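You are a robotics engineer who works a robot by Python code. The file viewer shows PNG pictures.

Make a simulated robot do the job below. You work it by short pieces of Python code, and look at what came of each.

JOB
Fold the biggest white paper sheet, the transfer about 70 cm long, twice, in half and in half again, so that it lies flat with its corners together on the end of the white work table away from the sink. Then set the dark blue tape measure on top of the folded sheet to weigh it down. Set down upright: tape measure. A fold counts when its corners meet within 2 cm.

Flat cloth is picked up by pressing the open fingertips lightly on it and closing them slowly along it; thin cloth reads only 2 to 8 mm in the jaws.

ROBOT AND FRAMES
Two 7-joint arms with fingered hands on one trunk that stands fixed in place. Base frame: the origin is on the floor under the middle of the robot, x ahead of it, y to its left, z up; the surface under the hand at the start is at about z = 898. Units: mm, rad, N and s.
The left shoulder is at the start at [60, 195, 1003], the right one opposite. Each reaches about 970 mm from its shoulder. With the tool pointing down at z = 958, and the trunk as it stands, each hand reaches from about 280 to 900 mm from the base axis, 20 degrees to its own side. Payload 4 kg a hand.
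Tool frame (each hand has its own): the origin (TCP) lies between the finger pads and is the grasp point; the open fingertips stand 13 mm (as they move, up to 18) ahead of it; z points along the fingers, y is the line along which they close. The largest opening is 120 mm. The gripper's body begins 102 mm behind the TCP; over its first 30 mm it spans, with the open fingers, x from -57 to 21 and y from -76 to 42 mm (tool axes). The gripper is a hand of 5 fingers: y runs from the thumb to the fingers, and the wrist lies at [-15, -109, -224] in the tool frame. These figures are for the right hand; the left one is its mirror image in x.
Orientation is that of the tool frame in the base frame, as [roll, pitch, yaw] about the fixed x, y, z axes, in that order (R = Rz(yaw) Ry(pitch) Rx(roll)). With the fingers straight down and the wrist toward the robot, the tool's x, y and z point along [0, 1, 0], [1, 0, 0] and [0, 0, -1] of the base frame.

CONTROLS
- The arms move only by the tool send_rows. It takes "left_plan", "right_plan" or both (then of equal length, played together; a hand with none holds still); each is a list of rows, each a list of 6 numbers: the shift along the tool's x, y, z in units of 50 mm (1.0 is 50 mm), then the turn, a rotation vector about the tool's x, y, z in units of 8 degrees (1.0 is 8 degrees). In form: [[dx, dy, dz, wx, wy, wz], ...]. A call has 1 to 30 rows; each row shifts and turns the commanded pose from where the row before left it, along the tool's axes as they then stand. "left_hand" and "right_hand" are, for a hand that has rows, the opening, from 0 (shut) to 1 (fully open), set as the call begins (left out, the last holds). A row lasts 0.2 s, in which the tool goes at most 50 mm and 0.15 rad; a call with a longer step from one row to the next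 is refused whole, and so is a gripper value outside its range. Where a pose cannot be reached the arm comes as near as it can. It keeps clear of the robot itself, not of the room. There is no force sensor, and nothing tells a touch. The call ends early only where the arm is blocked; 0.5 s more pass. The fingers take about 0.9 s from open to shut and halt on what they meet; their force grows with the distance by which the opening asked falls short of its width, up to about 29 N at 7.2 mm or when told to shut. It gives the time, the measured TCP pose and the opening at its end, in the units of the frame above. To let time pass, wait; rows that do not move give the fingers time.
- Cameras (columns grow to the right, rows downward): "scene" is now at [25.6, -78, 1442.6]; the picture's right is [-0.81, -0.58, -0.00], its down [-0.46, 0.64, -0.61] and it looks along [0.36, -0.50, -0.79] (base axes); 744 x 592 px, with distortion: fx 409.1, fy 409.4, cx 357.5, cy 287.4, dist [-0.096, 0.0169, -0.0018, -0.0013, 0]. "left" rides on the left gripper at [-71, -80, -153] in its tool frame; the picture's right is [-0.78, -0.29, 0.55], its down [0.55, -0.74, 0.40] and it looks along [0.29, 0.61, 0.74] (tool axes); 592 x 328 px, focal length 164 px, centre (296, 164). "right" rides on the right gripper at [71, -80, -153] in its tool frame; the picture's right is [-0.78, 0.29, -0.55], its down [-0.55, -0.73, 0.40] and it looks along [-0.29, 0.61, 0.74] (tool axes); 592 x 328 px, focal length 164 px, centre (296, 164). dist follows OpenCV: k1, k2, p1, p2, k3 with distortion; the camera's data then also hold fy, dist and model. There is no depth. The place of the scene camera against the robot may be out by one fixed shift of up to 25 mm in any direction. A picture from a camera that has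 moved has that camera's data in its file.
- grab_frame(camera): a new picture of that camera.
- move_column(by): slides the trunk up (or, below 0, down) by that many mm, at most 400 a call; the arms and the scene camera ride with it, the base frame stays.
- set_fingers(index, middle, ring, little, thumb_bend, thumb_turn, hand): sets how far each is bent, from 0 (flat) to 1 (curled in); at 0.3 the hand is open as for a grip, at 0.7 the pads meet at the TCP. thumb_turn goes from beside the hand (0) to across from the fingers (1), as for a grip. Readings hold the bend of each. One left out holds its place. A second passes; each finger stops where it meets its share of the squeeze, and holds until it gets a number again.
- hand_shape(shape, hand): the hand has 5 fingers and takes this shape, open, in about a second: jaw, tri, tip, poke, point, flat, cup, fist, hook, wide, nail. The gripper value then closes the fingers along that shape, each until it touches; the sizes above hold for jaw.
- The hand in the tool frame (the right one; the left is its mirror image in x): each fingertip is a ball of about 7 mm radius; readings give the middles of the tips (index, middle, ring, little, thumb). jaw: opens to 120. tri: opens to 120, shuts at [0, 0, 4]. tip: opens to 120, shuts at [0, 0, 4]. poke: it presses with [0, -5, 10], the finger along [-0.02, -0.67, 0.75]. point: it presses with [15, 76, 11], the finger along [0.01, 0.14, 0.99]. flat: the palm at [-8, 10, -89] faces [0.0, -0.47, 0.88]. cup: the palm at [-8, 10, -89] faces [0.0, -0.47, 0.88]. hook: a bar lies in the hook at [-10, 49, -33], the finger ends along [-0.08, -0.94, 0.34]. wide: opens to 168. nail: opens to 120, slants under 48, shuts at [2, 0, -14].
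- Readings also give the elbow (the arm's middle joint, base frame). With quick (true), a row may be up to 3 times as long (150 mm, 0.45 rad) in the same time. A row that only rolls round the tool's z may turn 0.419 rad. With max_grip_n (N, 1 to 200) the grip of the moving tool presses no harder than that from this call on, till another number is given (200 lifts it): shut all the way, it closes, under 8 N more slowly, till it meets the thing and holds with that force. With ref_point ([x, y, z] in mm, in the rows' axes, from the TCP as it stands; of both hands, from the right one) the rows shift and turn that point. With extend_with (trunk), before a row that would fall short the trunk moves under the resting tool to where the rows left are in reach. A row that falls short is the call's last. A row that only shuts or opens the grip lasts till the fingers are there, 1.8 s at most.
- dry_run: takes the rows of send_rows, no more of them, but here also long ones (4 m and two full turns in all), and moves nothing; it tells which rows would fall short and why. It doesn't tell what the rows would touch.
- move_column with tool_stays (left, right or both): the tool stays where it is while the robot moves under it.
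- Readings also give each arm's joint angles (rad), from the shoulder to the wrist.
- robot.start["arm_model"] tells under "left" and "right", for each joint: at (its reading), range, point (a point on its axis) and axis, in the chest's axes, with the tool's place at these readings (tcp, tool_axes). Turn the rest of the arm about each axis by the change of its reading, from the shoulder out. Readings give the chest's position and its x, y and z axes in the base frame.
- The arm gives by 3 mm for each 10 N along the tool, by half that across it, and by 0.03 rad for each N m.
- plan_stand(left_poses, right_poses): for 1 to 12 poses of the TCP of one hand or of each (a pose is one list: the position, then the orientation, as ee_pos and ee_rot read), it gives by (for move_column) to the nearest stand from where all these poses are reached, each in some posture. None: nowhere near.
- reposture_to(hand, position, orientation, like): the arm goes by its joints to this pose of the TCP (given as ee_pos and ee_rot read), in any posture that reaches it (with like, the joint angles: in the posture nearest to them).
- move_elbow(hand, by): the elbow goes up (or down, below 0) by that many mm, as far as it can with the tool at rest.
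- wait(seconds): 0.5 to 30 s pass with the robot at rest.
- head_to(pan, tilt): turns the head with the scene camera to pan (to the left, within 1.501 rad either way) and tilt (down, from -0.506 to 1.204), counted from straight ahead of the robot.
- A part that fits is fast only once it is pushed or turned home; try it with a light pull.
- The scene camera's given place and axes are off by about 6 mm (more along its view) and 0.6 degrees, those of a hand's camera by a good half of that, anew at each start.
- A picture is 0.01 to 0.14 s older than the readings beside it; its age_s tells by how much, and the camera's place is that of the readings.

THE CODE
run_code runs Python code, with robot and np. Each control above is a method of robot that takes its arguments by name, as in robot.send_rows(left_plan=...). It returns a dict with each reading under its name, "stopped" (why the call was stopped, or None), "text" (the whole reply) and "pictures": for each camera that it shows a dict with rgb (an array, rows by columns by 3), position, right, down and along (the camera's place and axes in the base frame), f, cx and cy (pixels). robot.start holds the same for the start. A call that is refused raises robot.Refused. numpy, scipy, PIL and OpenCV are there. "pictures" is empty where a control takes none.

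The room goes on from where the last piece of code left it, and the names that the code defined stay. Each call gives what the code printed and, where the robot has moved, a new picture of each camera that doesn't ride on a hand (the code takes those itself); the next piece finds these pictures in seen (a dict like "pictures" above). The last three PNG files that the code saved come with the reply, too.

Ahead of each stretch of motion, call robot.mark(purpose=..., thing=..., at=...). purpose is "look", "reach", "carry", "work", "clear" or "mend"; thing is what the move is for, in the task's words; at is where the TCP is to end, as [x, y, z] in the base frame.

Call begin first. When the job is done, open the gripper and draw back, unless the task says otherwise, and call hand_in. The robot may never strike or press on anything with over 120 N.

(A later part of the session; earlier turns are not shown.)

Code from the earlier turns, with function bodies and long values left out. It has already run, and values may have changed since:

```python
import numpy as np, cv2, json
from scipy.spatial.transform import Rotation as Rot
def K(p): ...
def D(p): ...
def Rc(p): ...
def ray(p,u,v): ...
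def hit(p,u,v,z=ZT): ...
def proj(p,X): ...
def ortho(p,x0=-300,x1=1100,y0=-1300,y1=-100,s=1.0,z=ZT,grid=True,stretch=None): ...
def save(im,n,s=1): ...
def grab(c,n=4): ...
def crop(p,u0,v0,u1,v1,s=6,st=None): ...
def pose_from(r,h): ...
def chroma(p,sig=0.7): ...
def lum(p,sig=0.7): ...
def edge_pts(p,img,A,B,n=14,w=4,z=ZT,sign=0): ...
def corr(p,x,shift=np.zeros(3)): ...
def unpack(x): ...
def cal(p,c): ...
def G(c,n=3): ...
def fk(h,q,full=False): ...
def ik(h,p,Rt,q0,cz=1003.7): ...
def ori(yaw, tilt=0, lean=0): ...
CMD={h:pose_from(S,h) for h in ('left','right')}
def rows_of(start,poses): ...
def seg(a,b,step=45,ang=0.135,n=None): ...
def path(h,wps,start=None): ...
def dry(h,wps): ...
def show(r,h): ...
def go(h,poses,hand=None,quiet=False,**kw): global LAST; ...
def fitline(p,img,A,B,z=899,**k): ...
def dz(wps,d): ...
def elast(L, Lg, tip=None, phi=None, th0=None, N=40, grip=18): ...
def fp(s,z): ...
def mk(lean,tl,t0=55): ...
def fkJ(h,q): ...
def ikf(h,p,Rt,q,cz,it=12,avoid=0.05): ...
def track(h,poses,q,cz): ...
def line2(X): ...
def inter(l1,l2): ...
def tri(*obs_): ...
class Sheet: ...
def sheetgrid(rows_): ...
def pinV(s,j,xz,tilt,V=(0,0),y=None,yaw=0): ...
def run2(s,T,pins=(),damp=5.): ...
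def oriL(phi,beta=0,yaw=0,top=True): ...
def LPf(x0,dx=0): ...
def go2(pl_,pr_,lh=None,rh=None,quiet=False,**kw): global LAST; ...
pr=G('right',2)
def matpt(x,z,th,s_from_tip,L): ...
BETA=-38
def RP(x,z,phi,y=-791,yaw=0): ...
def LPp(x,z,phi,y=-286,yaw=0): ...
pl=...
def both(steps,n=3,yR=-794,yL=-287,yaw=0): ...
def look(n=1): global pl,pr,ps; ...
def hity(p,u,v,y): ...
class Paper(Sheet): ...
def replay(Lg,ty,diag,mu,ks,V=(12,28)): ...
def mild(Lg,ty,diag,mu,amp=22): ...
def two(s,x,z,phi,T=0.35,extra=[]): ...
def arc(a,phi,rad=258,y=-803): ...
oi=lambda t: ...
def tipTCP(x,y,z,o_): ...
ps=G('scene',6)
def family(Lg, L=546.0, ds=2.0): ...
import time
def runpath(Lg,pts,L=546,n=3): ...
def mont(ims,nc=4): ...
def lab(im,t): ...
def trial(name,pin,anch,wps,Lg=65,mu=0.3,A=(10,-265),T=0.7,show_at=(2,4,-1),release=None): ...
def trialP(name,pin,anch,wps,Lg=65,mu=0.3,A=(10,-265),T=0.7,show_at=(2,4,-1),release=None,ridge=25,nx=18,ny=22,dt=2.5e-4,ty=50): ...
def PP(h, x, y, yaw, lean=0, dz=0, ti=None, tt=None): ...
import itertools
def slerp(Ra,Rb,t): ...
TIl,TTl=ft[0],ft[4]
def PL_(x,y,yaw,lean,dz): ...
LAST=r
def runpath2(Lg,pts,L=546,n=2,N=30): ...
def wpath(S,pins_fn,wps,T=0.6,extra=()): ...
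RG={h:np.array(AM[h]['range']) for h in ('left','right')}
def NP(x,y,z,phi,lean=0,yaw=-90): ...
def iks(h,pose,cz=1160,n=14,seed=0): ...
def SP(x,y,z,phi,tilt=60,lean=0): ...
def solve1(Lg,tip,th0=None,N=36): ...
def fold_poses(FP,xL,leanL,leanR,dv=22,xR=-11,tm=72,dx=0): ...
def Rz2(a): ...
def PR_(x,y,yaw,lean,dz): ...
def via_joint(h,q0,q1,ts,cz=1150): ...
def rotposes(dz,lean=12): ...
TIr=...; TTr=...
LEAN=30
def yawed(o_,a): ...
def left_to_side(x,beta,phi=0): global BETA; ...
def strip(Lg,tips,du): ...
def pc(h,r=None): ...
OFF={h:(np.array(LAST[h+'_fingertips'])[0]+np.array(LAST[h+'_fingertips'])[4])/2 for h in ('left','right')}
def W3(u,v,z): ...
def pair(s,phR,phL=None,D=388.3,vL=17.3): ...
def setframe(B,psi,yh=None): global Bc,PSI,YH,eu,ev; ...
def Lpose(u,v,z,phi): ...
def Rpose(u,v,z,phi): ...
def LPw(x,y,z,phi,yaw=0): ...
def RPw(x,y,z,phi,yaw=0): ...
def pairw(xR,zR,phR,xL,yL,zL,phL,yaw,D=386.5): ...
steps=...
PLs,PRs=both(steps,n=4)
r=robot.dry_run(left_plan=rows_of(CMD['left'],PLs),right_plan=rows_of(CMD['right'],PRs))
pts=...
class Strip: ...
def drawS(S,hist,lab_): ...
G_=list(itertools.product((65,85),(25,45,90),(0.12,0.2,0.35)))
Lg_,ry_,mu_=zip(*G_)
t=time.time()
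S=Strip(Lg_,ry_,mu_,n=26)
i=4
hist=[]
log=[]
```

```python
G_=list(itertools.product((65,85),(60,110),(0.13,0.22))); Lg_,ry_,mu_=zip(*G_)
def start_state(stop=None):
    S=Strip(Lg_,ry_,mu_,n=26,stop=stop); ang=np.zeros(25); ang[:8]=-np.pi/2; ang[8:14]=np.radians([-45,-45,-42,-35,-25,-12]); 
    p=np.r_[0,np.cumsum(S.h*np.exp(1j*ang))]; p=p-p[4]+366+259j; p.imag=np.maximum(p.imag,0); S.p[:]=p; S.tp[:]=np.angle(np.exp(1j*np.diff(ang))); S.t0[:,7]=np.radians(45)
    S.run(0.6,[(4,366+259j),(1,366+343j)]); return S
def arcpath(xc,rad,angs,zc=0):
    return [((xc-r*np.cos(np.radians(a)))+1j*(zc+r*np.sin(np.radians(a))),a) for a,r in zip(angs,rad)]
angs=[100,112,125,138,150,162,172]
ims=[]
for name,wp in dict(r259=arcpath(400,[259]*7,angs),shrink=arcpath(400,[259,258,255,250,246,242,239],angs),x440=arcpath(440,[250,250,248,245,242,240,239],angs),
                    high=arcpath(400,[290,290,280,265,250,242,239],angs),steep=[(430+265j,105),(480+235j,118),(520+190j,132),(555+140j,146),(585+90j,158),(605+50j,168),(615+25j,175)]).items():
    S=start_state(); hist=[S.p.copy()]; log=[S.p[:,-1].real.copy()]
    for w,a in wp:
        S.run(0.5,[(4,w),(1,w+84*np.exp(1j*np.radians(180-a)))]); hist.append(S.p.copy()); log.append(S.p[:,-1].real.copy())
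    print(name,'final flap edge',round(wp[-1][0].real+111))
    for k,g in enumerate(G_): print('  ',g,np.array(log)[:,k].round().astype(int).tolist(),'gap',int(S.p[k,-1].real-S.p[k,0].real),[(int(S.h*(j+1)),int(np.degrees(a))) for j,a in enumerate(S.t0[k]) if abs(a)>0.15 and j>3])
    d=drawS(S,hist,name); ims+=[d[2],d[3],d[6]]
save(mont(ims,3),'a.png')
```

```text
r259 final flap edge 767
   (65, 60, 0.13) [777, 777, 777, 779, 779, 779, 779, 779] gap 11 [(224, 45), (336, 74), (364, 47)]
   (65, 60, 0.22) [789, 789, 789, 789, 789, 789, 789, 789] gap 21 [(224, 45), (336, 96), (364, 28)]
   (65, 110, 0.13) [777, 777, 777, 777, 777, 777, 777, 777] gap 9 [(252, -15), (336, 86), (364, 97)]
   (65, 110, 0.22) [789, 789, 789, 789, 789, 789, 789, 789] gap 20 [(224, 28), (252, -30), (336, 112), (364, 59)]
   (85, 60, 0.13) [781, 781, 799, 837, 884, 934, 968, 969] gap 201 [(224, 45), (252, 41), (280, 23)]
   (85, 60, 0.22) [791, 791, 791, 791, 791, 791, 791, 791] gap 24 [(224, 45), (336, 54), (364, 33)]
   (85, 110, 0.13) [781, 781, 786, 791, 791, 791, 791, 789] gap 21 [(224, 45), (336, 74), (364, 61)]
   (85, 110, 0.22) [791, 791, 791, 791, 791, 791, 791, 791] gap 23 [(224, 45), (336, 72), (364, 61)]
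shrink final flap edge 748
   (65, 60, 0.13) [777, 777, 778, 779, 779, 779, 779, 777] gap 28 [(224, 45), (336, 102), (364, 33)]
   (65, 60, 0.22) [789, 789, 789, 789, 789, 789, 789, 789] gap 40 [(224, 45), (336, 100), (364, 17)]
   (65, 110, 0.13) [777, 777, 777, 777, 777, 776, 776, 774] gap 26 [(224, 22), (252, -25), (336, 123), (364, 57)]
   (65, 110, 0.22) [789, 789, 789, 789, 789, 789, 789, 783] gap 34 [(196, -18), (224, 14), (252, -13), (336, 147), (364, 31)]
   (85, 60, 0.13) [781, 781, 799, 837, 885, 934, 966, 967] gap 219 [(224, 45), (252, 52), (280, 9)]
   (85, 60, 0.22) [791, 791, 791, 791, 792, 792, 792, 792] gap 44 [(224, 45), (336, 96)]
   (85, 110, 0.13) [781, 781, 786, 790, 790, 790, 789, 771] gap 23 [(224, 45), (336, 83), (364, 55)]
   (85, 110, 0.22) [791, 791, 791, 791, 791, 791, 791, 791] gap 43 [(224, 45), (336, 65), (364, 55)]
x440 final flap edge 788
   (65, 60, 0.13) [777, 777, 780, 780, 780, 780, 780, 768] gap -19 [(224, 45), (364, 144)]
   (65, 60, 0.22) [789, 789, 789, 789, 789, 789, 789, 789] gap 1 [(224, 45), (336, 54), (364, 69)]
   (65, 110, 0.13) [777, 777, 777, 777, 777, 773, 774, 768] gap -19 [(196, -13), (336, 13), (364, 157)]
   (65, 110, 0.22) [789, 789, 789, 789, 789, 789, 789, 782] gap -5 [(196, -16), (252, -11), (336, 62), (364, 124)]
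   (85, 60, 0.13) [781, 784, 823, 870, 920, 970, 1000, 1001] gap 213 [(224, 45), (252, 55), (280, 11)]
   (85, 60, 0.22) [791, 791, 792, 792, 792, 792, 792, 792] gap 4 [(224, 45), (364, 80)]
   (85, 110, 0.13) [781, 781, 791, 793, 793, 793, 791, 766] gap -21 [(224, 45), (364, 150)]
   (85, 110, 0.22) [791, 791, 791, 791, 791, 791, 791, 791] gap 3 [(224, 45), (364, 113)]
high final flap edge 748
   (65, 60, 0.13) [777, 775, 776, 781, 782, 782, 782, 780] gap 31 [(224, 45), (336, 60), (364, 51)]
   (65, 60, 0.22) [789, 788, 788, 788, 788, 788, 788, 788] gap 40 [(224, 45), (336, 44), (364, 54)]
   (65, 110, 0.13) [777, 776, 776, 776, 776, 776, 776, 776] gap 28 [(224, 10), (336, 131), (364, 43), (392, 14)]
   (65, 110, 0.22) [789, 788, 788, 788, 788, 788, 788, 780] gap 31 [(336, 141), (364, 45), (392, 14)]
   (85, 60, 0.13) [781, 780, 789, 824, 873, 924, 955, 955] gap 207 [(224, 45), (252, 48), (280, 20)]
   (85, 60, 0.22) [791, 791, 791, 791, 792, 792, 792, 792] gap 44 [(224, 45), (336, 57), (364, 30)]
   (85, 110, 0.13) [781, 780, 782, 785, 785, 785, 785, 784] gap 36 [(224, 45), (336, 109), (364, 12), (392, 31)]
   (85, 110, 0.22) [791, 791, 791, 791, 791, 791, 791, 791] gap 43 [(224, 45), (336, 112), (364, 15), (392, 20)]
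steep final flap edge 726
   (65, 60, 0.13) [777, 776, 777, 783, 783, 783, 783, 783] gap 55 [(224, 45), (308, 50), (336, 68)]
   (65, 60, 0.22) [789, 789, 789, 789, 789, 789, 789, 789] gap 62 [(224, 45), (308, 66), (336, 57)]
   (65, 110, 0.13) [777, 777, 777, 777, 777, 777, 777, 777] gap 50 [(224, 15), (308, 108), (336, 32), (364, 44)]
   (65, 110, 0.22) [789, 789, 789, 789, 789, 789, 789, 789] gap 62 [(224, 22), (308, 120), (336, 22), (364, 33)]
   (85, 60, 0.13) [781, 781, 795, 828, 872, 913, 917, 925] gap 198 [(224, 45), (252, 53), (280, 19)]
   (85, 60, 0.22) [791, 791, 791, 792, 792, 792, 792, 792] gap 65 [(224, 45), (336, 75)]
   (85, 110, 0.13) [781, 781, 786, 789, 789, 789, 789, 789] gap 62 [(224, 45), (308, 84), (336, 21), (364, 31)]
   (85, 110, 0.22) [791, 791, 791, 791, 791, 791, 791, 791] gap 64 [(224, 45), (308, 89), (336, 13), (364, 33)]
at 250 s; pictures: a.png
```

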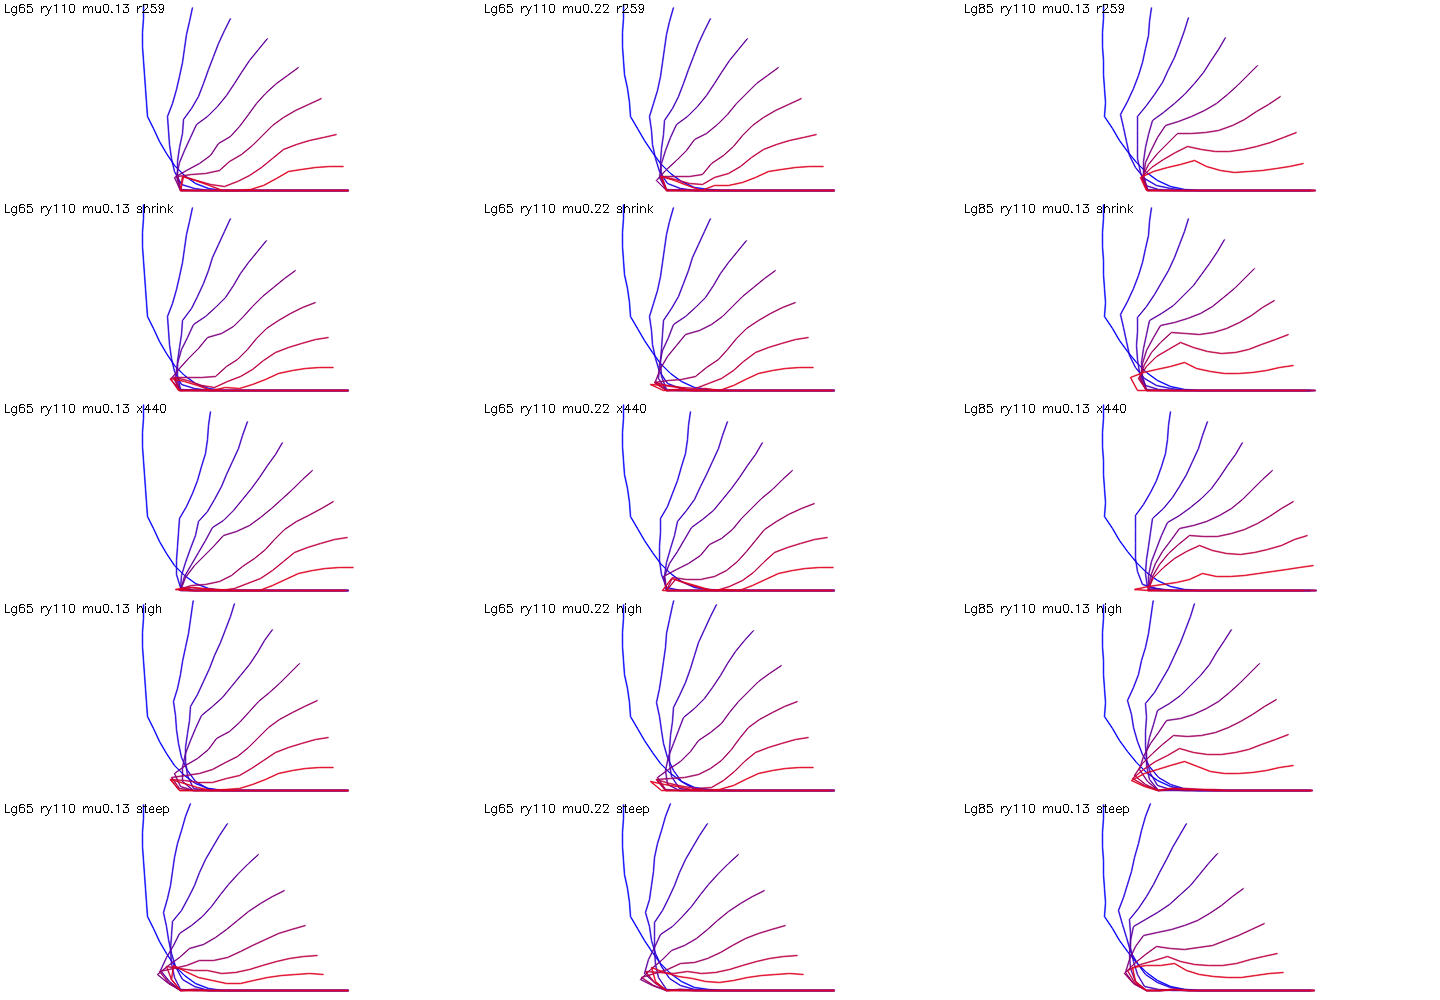

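```python
setframe((806,-295),-4.0,yh=-3.5)
def arcpair(a,r,phR,phL=None,uc=-363,vL=20,D=386.0,du=92,ucR=None):
    c,s=np.cos(np.radians(a)),np.sin(np.radians(a)); ucR=uc if ucR is None else ucR
    st=(ucR-(r+du)*c,(r+du)*s,a,uc-r*c,r*s,a); return pair(st,phR,phL,D=D,vL=vL)
steps=[arcpair(92,259,94,uc=-400,vL=24,ucR=-388),arcpair(100,257,100,uc=-370,vL=22),arcpair(112,255,108,vL=20),arcpair(125,253,112,vL=19)]
PLs,PRs=both(steps,n=3)
r=robot.dry_run(left_plan=rows_of(CMD['left'],PLs),right_plan=rows_of(CMD['right'],PRs)); print(len(PLs),r['text'].split('\n')[0])
print([(a[0].round(),b[0].round()) for a,b in steps])
if 'every row' in r['text']:
    robot.mark(purpose='work',thing='white paper sheet: first fold, carry the flap over on an arc',at=PRs[-1][0].round().tolist())
    go2(PLs,PRs)
    print(pc('left'),pc('right'),np.linalg.norm(pc('left')-pc('right')))
    look(4)
    save(crop(ps,80,50,500,410,3,st=(50,210)),'a.png')
    save(ortho(ps,100,1050,-1050,-150,1.2,stretch=(40,215)),'o.png')
```

```text
12 every row is in reach
[(array([ 408., -664., 1254.]), array([ 414., -288., 1154.])), (array([ 475., -667., 1247.]), array([ 479., -290., 1149.])), (array([ 552., -671., 1224.]), array([ 536., -292., 1132.])), (array([ 620., -674., 1185.]), array([ 585., -295., 1104.]))]
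left t 255.6 pos [586.0, -294.0, 1105.3] cmd [ 584.9 -294.8 1103.7] rot err [-0.07  0.16  0.1 ] w 0.0 stopped None
  bend [0.69, 1.0, 1.0, 1.0, 0.7, 1.0] q [-0.143, 1.689, 0.52, 0.731, 1.525, 1.74, 2.686] elbow [400.5, 107.2, 1106.1] chest z 1152.2
  tips [[(584.4), (-299.8), (1111.4)], [(568.5), (-237.7), (1066.6)], [(572.5), (-221.2), (1070.4)], [(578.2), (-207.3), (1074.9)], [(589.4), (-298.2), (1104.2)]]
right t 255.6 pos [620.4, -676.3, 1184.0] cmd [ 619.5 -674.4 1184.7] rot err [ 0.18 -0.04 -0.22] w 0.0 stopped None
  bend [0.7, 1.0, 1.0, 1.0, 0.7, 1.0] q [0.62, 0.737, 0.606, 0.75, -1.098, 1.269, -0.426] elbow [283.7, -400.5, 1334.1] chest z 1152.2
  tips [[(621.1), (-679.6), (1178.2)], [(642.2), (-650.3), (1246.1)], [(646.1), (-659.4), (1260.0)], [(648.8), (-669.0), (1270.9)], [(610.6), (-677.2), (1183.7)]]
[ 586.9139 -299.0071 1107.83  ] [ 615.8259 -678.4099 1180.9376] 387.46236126678906
at 256 s; pictures: scene, h.png, a.png, o.png
```

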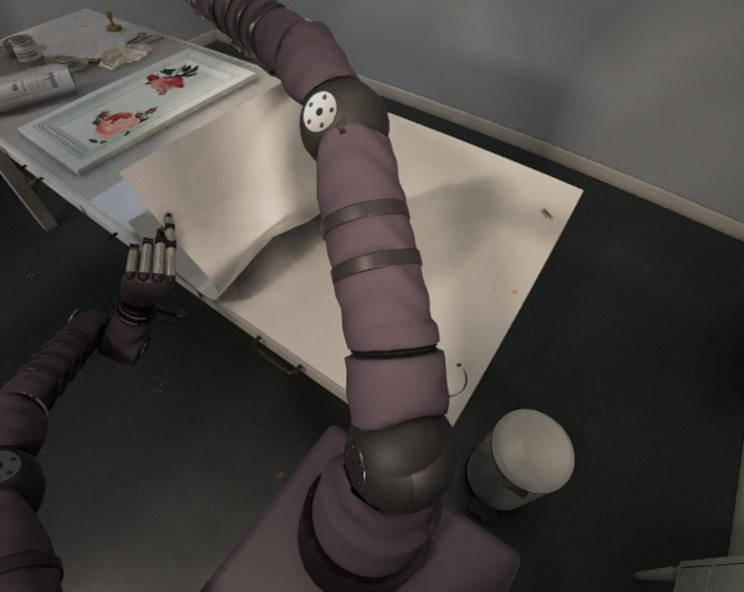

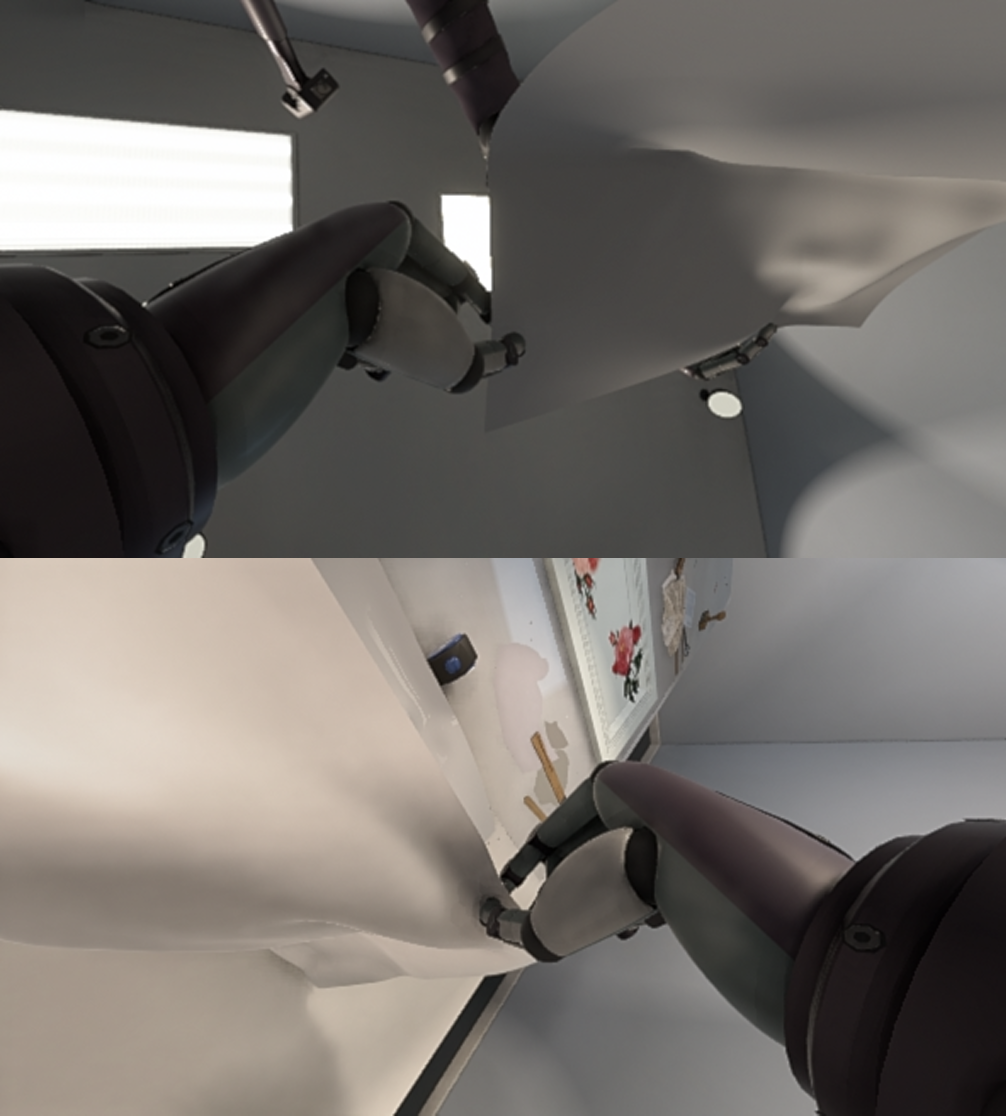

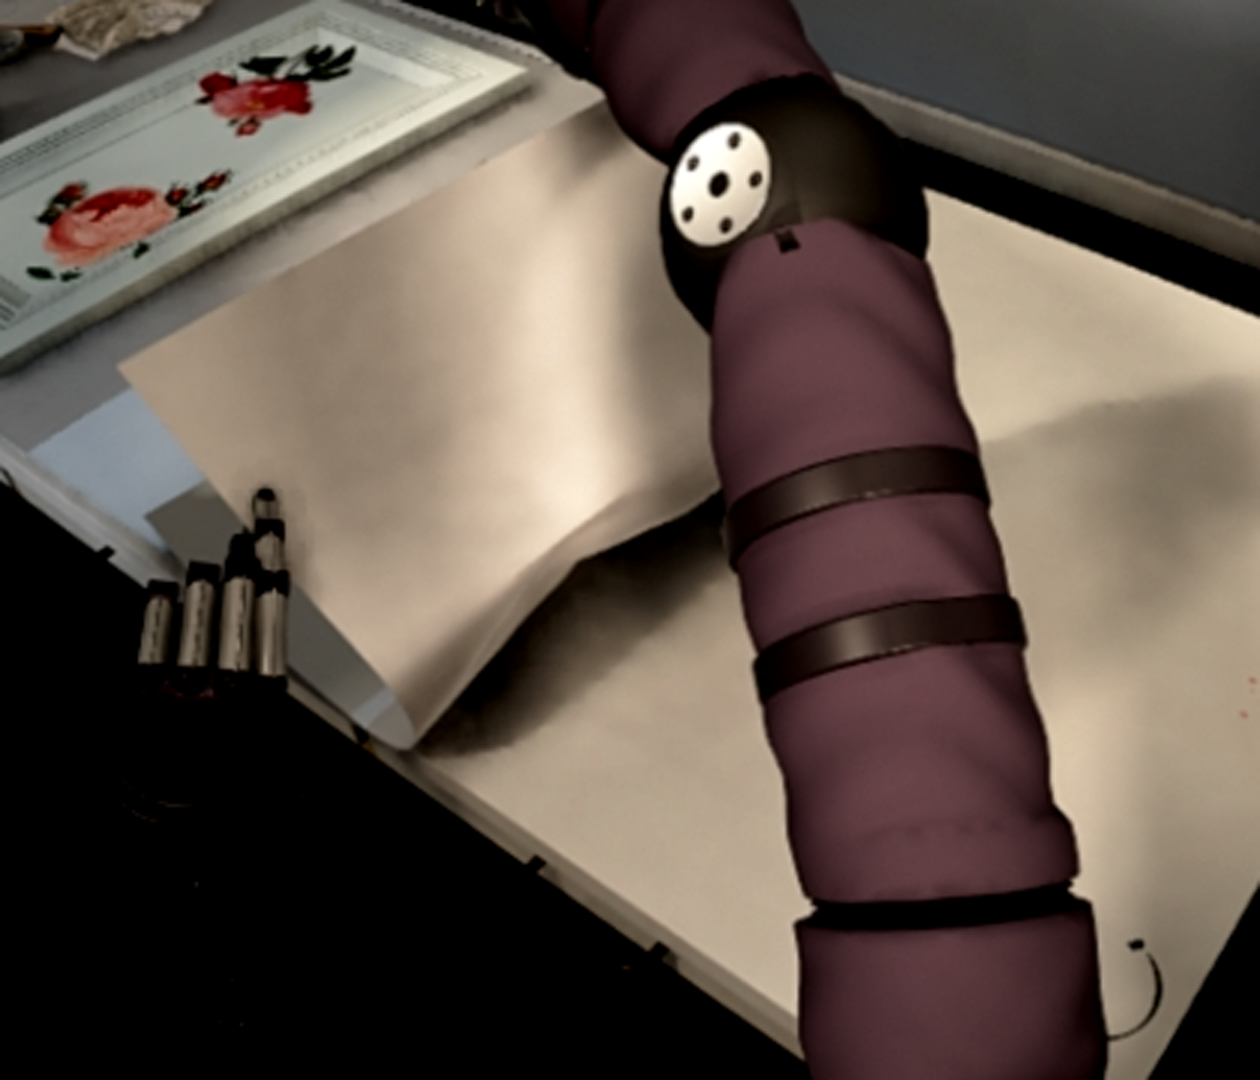

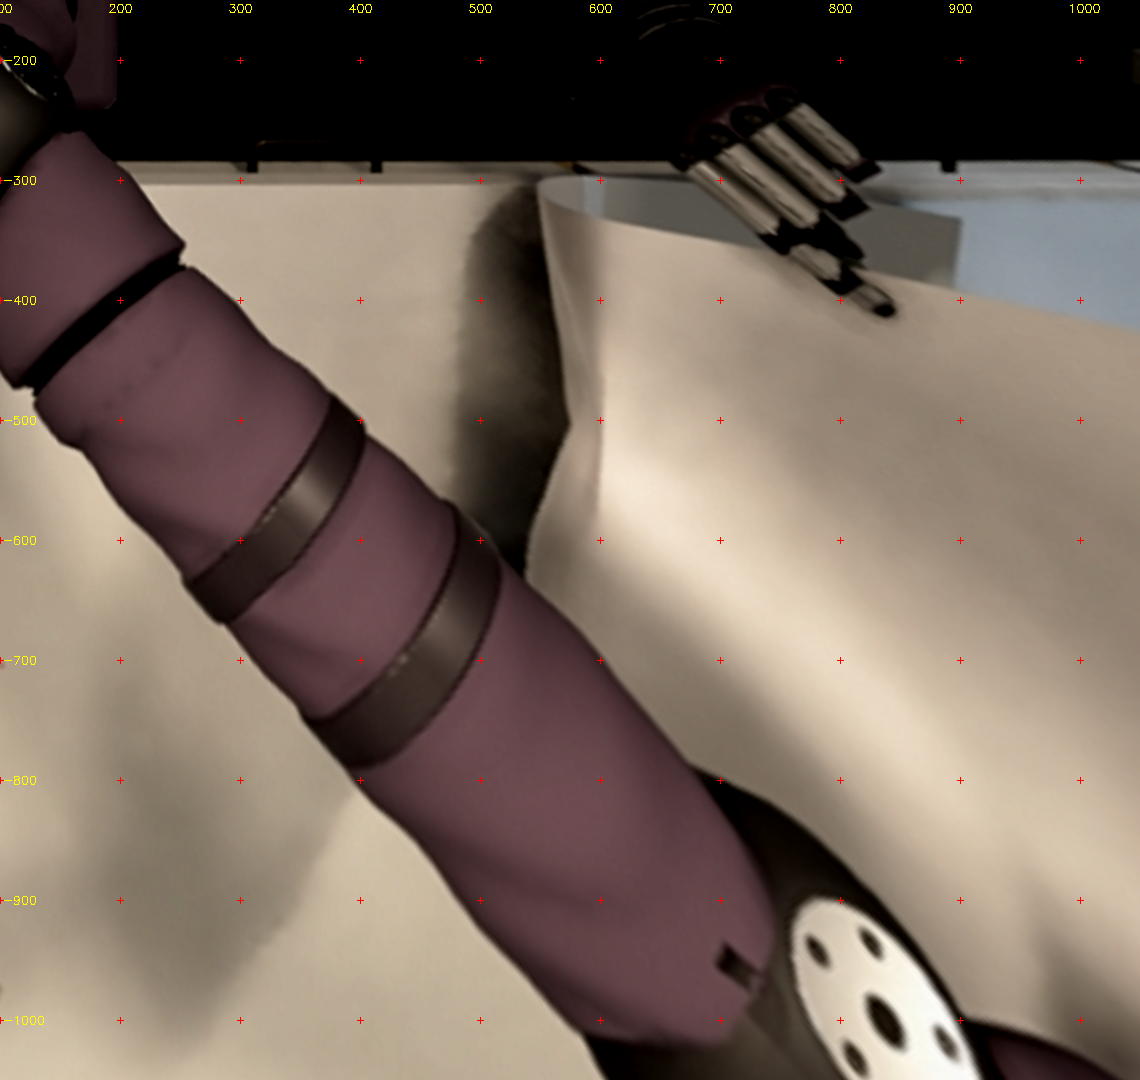

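```python
look(3)
print(pc('left'),pc('right'))
import inspect
```

```text
[ 586.9139 -299.0071 1107.83  ] [ 615.8259 -678.4099 1180.9376]
at 257 s; pictures: h.png
```

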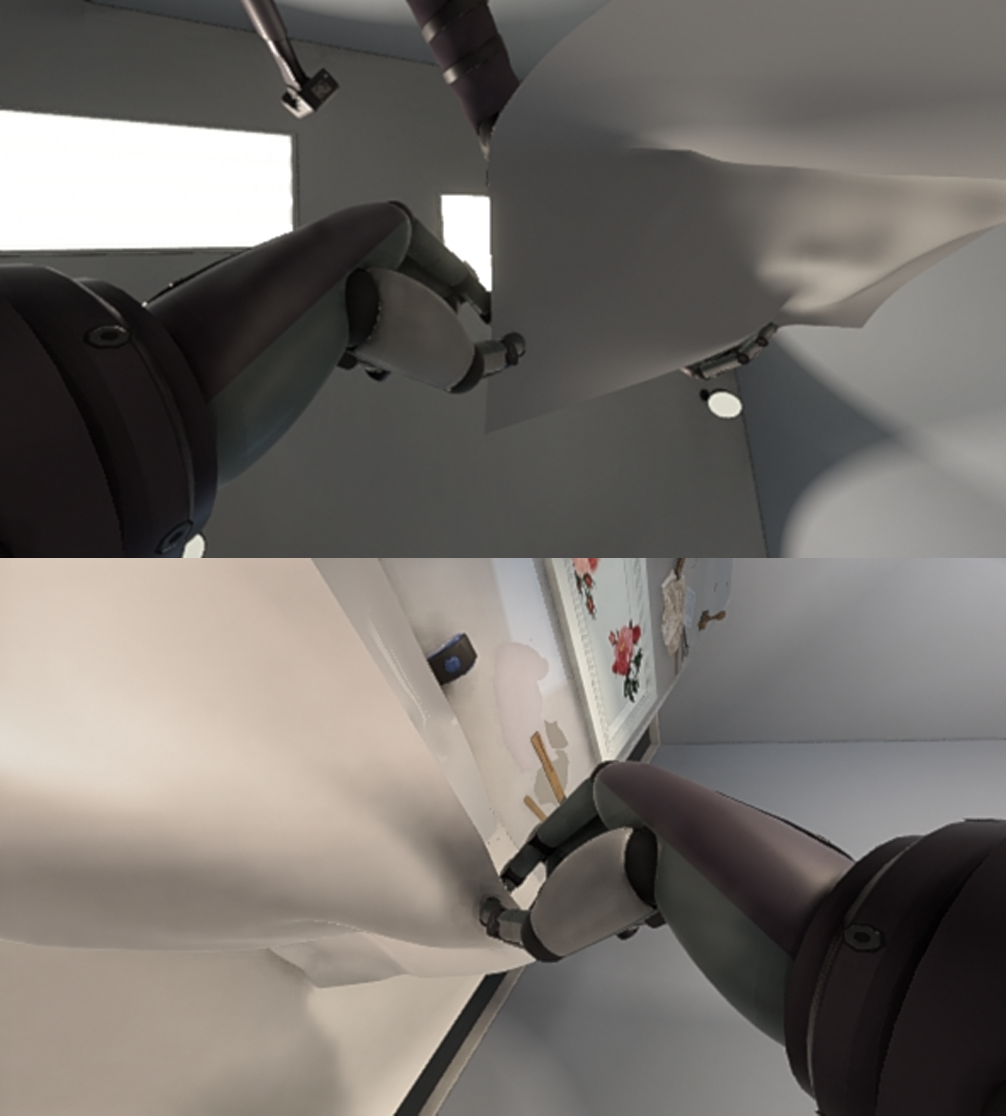

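```python
save(ps['rgb'],'s.png',2)
save(ortho(ps,0,1100,-1150,-200,1.2),'o.png')
print(LAST['text'])
```

```text
clock: 255.6
left_ee_pos: [586.0, -294.0, 1105.3]
left_ee_rot: [0.777, -0.617, 0.993]
left_width: 0.0
left_shape: tip
left_bend: [0.69, 1.0, 1.0, 1.0, 0.7, 1.0]
left_fingertips: [[-1.1, 4.5, 7.2], [8.3, -5.0, -69.9], [23.6, -5.3, -78.2], [38.2, -6.7, -83.7], [-2.0, -3.6, 3.7]]
left_joint angles: [-0.143, 1.689, 0.52, 0.731, 1.525, 1.74, 2.686]
left_elbow: [400.5, 107.2, 1106.1]
right_ee_pos: [620.4, -676.3, 1184.0]
right_ee_rot: [-2.7, 0.481, 1.727]
right_width: 0.0
right_shape: tip
right_bend: [0.7, 1.0, 1.0, 1.0, 0.7, 1.0]
right_fingertips: [[-0.3, 3.0, 6.0], [-9.0, -4.8, -70.0], [-23.9, -6.0, -78.2], [-37.7, -7.1, -83.3], [0.7, -8.9, 4.2]]
right_joint angles: [0.62, 0.737, 0.606, 0.75, -1.098, 1.269, -0.426]
right_elbow: [283.7, -400.5, 1334.1]
left joints allow a turn about the tool's z of: [2.967, -0.349]
right joints allow a turn about the tool's z of: [1.92, 0.0]
trunk travel left (down, up): [-575.0, 15.0]
chest position: [2.3, -1.6, 1152.2]
chest axes: [[1.0, 0.0, -0.0025], [0.0, 1.0, 0.0017], [0.0025, -0.0017, 1.0]]
head pan, tilt: [-0.949, 0.913]
at 257 s; pictures: s.png, o.png
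```

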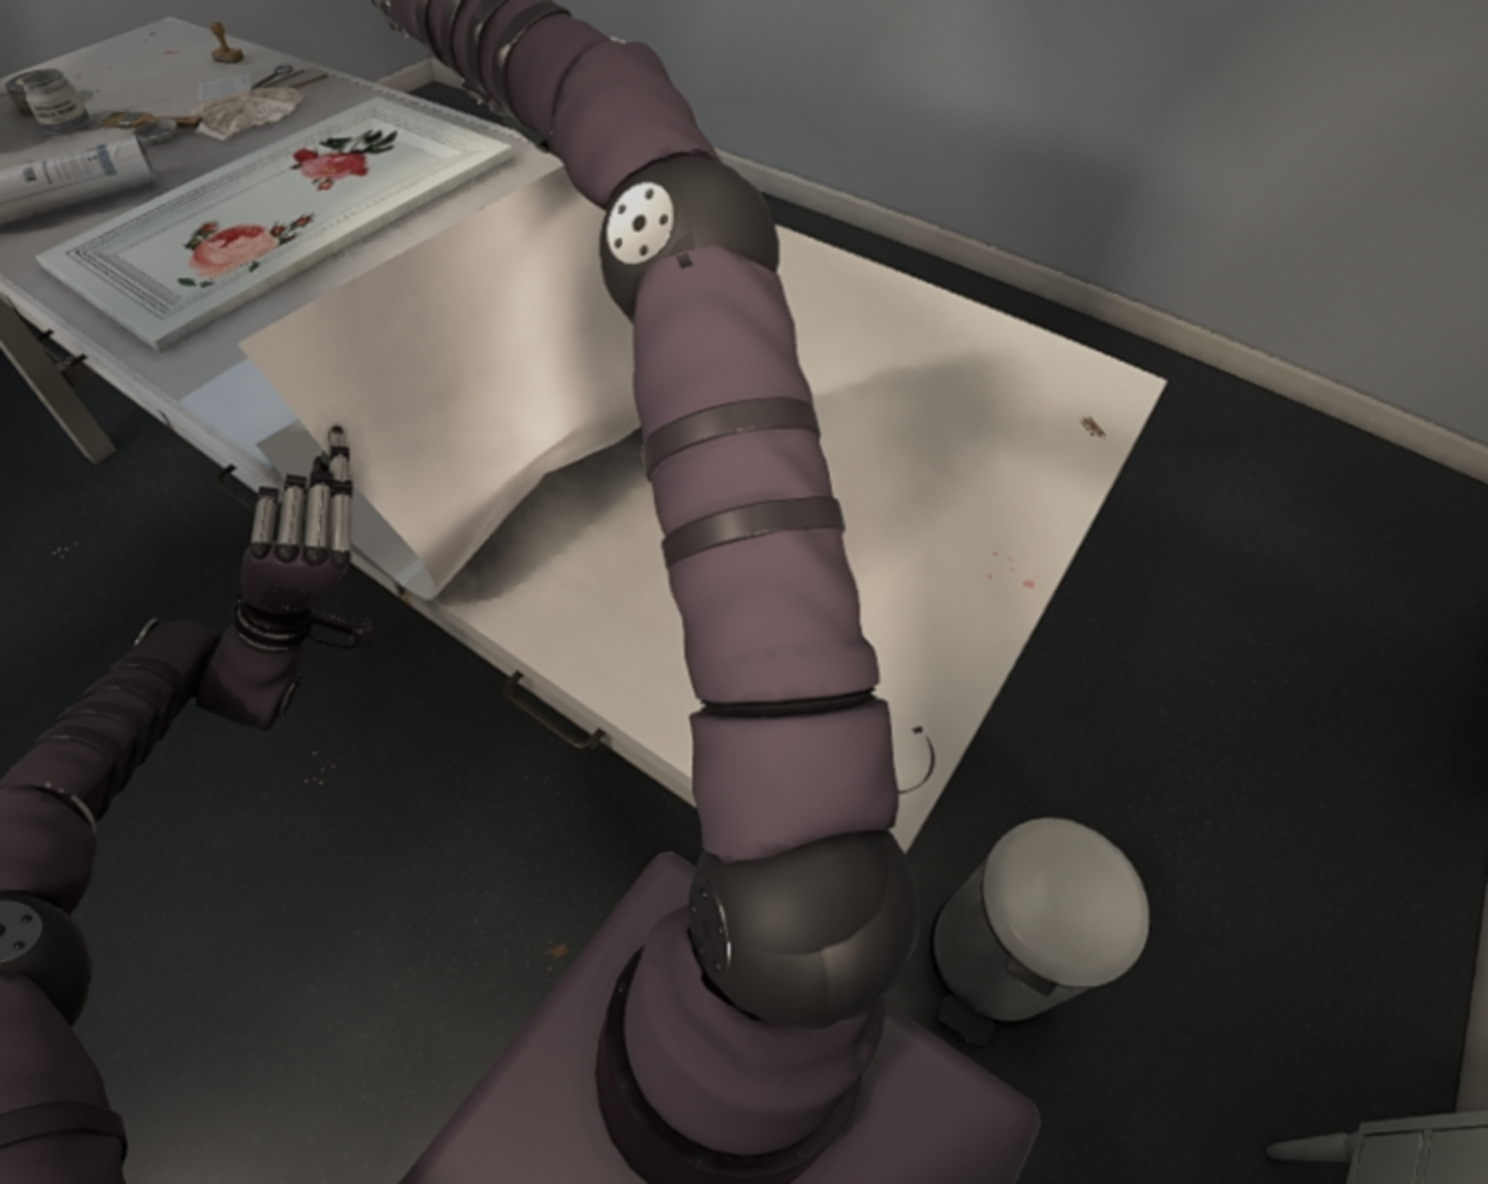

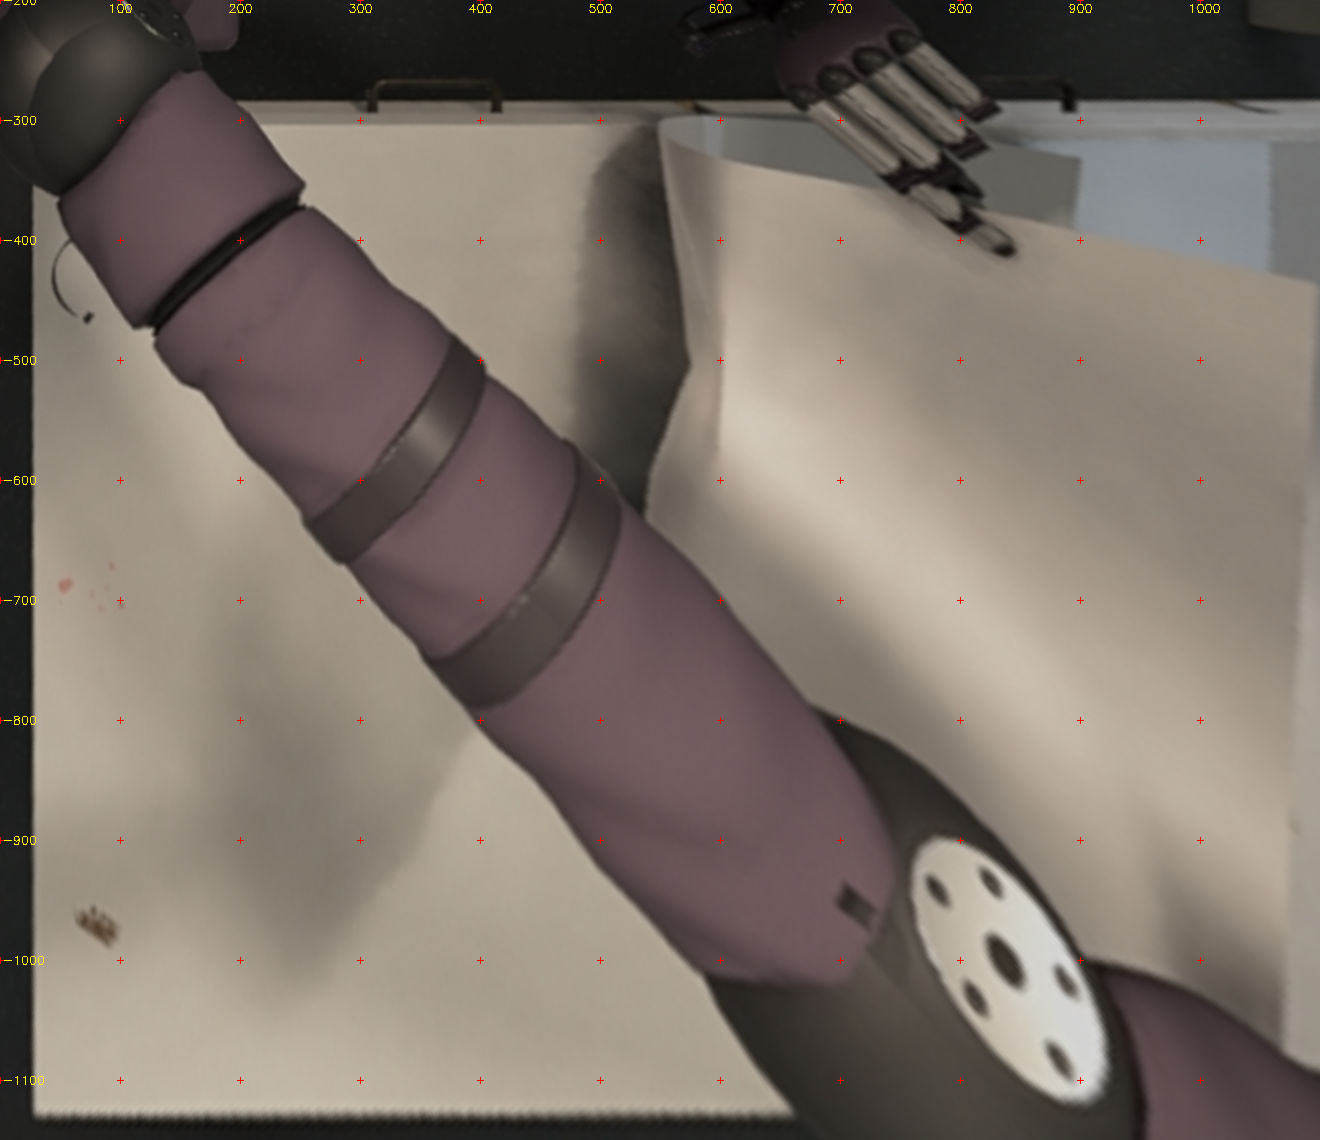

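```python
print(TIl,TTl,TIr,TTr,OFF,LEAN,BETA)
save(ortho(pr,500,1150,-1100,-200,1.3,stretch=(60,220)),'o.png')
save(pr['rgb'],'r.png',2.5)
print(pr['position'],pl['position'],ps['position'])
```

```text
[-0.7 67.6  4.7] [ -0.3 -66.5   0.2] [-0.2 66.3  4.2] [  0.3 -67.1   0.6] {'left': array([-0.1 , -0.7 ,  5.25]), 'right': array([ 0.4 , -4.05,  5.45])} 30 -45
[ 590.601  -537.8636 1303.8653] [ 565.5431 -237.2543  927.2073] [  35.1633  -73.1806 1581.9265]
at 257 s; pictures: o.png, r.png
```

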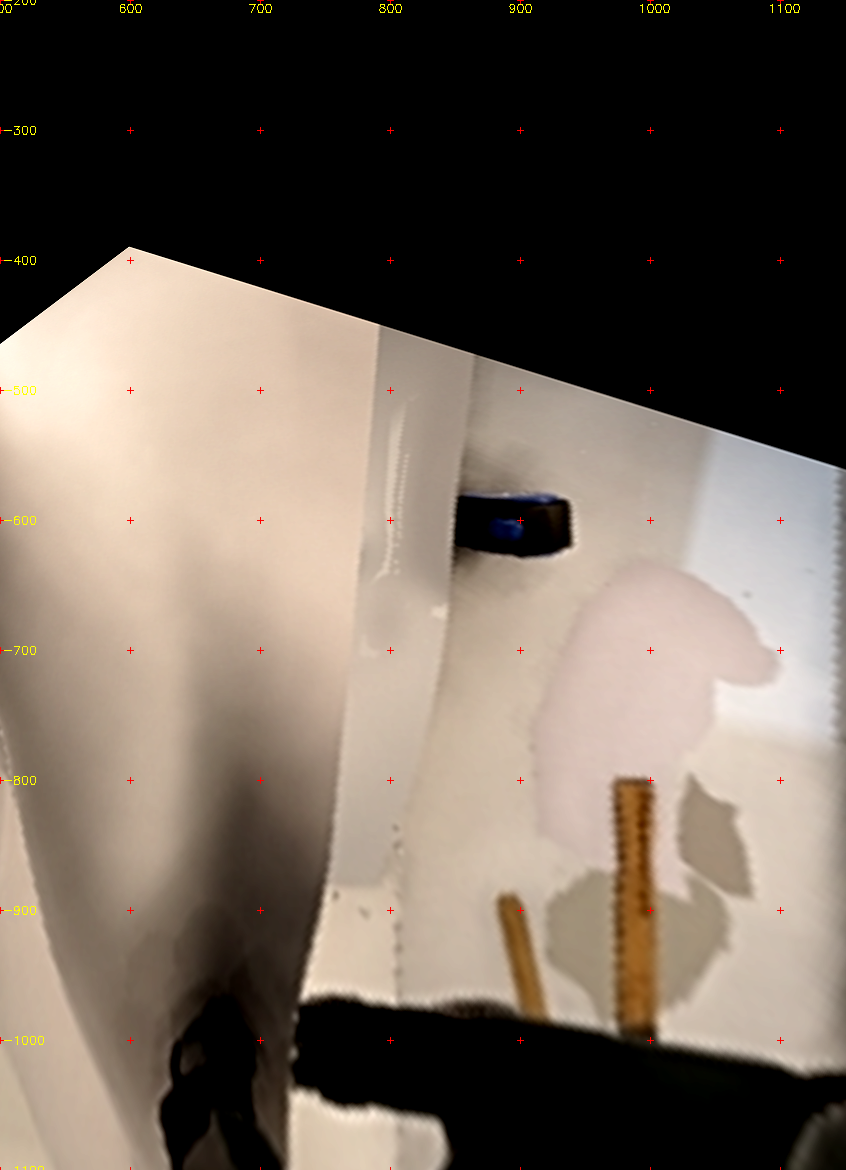

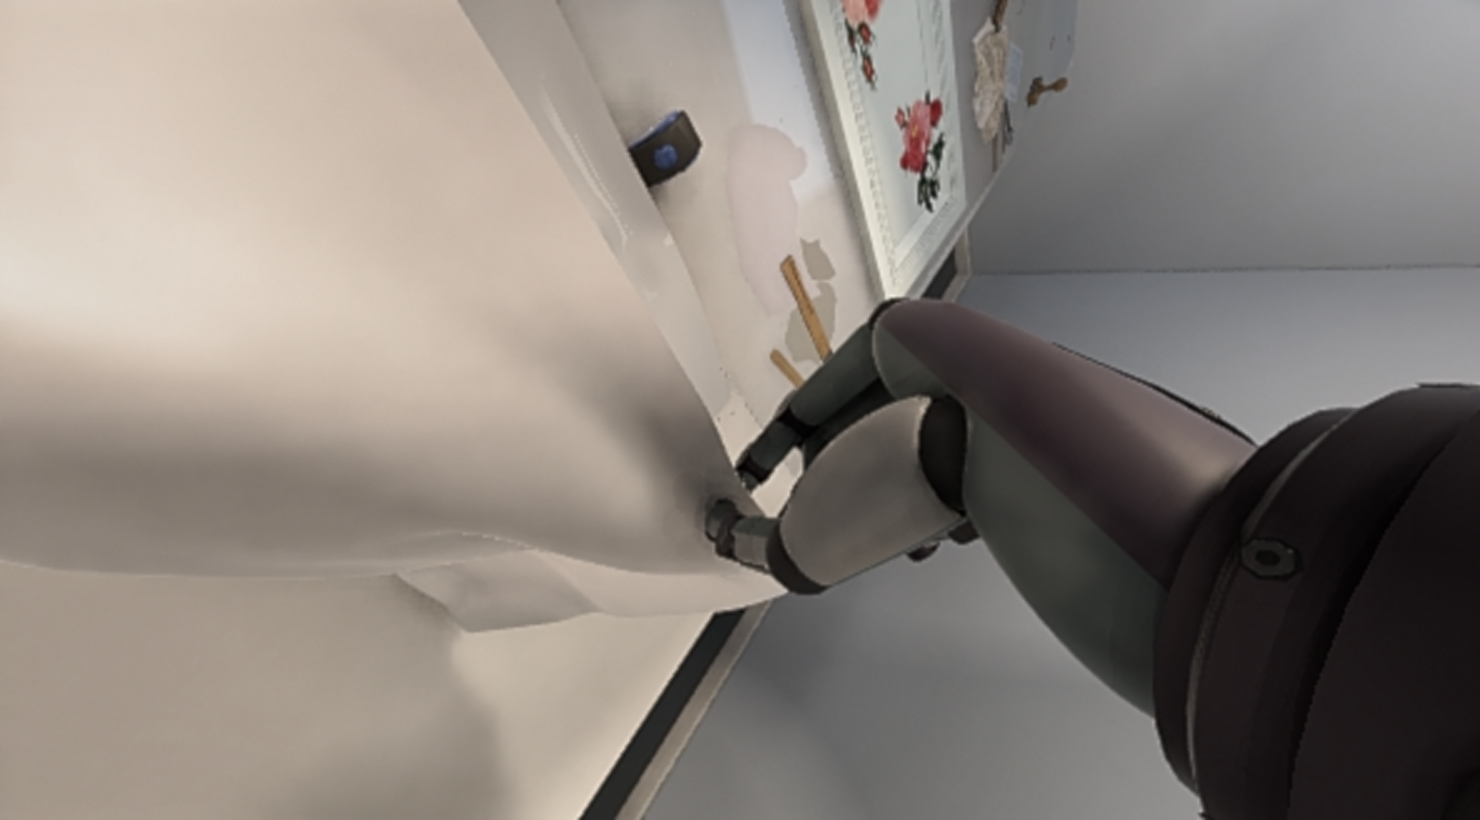

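```python
qL=np.array(LAST['left_joint angles']); qR=np.array(LAST['right_joint angles'])
print(np.array(RG['left']).round(2).tolist())
for lean in (35,45,55):
  for (x,y,yaw) in [(725,-335,-9),(660,-326,-9),(430,-335,0),(380,-335,0)]:
    s=iks('left',PL_(x,y,yaw,lean,-4),1152,n=10)
    print(lean,x,[(round(a[0],2),a[1].round(2).tolist(),a[2][3].round().tolist()) for a in s[:1]],len(s))
for ph in (112,130,145,160):
  for z in (120,50):
    tr=track('right',seg(CMD['right'],RPw(590,-700,z,ph,0),30,0.1),qR,1152); print(ph,z,len(tr),tr[-1][0].round(2),round(tr[-1][1],1),tr[-1][2][3].round())
```

```text
[[-2.25, 2.25], [-1.47, 2.06], [-2.57, 2.57], [0.03, 2.57], [-2.86, 2.86], [-2.01, 2.01], [-3.0, 3.0]]
35 725 [(np.float64(0.61), [-0.5, 1.45, 0.13, 0.97, -1.11, 0.12, 1.48], [368.0, 33.0, 1217.0])] 4
35 660 [(np.float64(0.74), [-0.76, 1.32, -0.17, 1.2, -0.06, -0.02, 0.77], [318.0, -10.0, 1282.0])] 4
35 430 [(np.float64(0.8), [-1.3, 1.14, -0.31, 1.76, 0.9, -0.33, 0.38], [161.0, -66.0, 1370.0])] 7
35 380 [(np.float64(0.72), [-1.27, 1.08, -0.18, 1.84, 1.02, -0.45, 0.23], [162.0, -51.0, 1385.0])] 7
45 725 [(np.float64(0.6), [-0.56, 1.46, -0.12, 1.03, -1.14, -0.21, 1.79], [363.0, 24.0, 1217.0])] 4
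45 660 [(np.float64(0.76), [-0.52, 1.3, 0.14, 1.19, 0.2, -0.07, 0.3], [361.0, 49.0, 1268.0])] 4
45 430 [(np.float64(0.69), [-1.03, 1.1, -0.03, 1.87, 0.59, -0.62, 0.54], [232.0, -27.0, 1368.0])] 7
45 380 [(np.float64(0.61), [-1.01, 1.08, 0.09, 1.95, 0.69, -0.73, 0.45], [230.0, -22.0, 1375.0])] 6
55 725 [(np.float64(0.55), [-0.57, 1.51, -0.24, 1.02, -0.98, -0.43, 1.83], [362.0, 17.0, 1202.0])] 4
55 660 [(np.float64(0.7), [-0.68, 1.36, -0.23, 1.37, -0.63, -0.52, 1.49], [339.0, 7.0, 1262.0])] 4
55 430 [(np.float64(0.62), [-0.35, 1.23, 0.61, 1.94, 0.39, -0.93, 0.11], [375.0, 96.0, 1281.0])] 2
55 380 [(np.float64(0.54), [-0.77, 1.14, 0.29, 2.03, 0.44, -0.97, 0.53], [293.0, 8.0, 1343.0])] 2
112 120 6 [ 0.83  0.71  0.51  1.22 -1.14  0.84 -0.24] 0.0 [ 246. -443. 1324.]
112 50 8 [ 0.83  0.78  0.44  1.27 -1.23  0.72 -0.13] 0.0 [ 255. -451. 1299.]
130 120 6 [ 0.64  1.02  0.53  0.65 -1.18  1.31 -0.55] 0.0 [ 326. -411. 1240.]
130 50 8 [ 0.68  1.07  0.49  0.74 -1.19  1.19 -0.46] 0.0 [ 324. -421. 1220.]
145 120 3 [ 0.73  0.99  0.99  0.72 -1.53  1.53 -0.48] 18.1 [ 309. -423. 1258.]
145 50 5 [ 0.73  1.07  0.92  0.71 -1.54  1.49 -0.47] 15.8 [ 318. -425. 1228.]
160 120 2 [ 0.53  1.02  0.92  0.35 -1.5   1.53 -0.62] 6.9 [ 344. -376. 1261.]
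160 50 3 [ 0.42  1.18  0.92  0.07 -1.6   1.54 -0.78] 16.5 [ 378. -335. 1221.]
at 257 s; pictures: none, as the robot has not moved
```

```python
p0,R0_=CMD['left']
back=(p0-R0_[:,2]*50+[0,10,0],R0_)
q0,e,_=ikf('left',*back,qL,1152,20); print(q0.round(2),e)
pre=PL_(655,-255,-9,45,35)
q1,e,_=ikf('left',*pre,np.array([-0.4,1.3,0.3,1.3,0.6,-0.1,0.1]),1152,30); print(q1.round(2),e)
ts=np.linspace(0,1,9)
V=via_joint('left',q0,q1,ts,1152)
for t,(a,b) in zip(ts,V):
    print(round(t,2),a.round(),'z',b[:,2].round(2),'y',b[:,1].round(2),'wrist',(a+b@[15,-109,-224]).round(),'cam',(a+b@[-71,-80,-153]).round())
print(np.degrees(Rot.from_matrix(R0_.T@pre[1]).magnitude()))
```

```text
[-0.02  1.66  0.52  0.89  1.43  1.78  2.61] 2.036272177076395e-12
[-0.35  1.1   0.25  1.38  0.43 -0.04 -0.06] 4.272719814472597e-13
0.0 [ 567. -248. 1075.] z [ 0.36 -0.73  0.58] y [-0.82  0.05  0.57] wrist [582. -80. 891.] cam [ 545. -189.  899.]
0.12 [ 563. -288. 1052.] z [ 0.38 -0.76  0.53] y [-0.92 -0.24  0.31] wrist [580. -82. 913.] cam [ 571. -195.  891.]
0.25 [ 558. -314. 1027.] z [ 0.32 -0.79  0.52] y [-0.9  -0.43 -0.1 ] wrist [579. -83. 935.] cam [ 602. -189.  896.]
0.38 [ 554. -327. 1001.] z [ 0.19 -0.85  0.5 ] y [-0.7  -0.47 -0.54] wrist [578. -82. 958.] cam [ 630. -177.  919.]
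0.5 [ 555. -329.  976.] z [-0.   -0.91  0.41] y [-0.33 -0.39 -0.86] wrist [577. -80. 982.] cam [ 649. -168.  960.]
0.62 [ 563. -321.  953.] z [-0.19 -0.96  0.22] y [ 0.14 -0.24 -0.96] wrist [ 577.  -78. 1007.] cam [ 650. -167. 1010.]
0.75 [ 581. -305.  936.] z [-0.31 -0.95 -0.08] y [ 0.59 -0.12 -0.8 ] wrist [ 575.  -75. 1033.] cam [ 635. -172. 1055.]
0.88 [ 612. -281.  930.] z [-0.29 -0.86 -0.42] y [ 0.9  -0.09 -0.43] wrist [ 573.  -72. 1060.] cam [ 608. -179. 1086.]
1.0 [ 655. -253.  943.] z [-0.1  -0.7  -0.71] y [ 0.99 -0.16  0.02] wrist [ 570.  -68. 1088.] cam [ 581. -183. 1099.]
143.80468198315182
at 257 s; pictures: none, as the robot has not moved
```

```python
pre=PL_(655,-255,-9,45,50)
w=[(p0-R0_[:,2]*4,R0_,45),(p0-R0_[:,2]*22+[0,4,0],R0_,45),back+(45,)]
for t,(a,b) in list(zip(ts,V))[1:-1]:
    w.append((np.array([567+88*t**2,-246,1075-(1075-pre[0][2])*t**1.3]),b,45,0.145))
w.append(pre+(45,0.145))
P=path('left',w); print(len(P))
tr=track('left',P,qL,1152); print(len(tr),tr[-1][0].round(2),tr[-1][1])
r=robot.dry_run(left_plan=rows_of(CMD['left'],P[:30])); print(r['text'][:600])
```

```text
34
34 [-0.38  1.08  0.2   1.35  0.65  0.01 -0.24] 2.6963201038669064e-13
every row is in reach
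left fingertips at the last pose, as now bent (base frame): [[637.0, -252.0, 974.0], [647.0, -180.0, 1003.0], [643.0, -165.0, 994.0], [639.0, -153.0, 986.0], [631.0, -249.0, 979.0]]
at 257 s; pictures: scene
```

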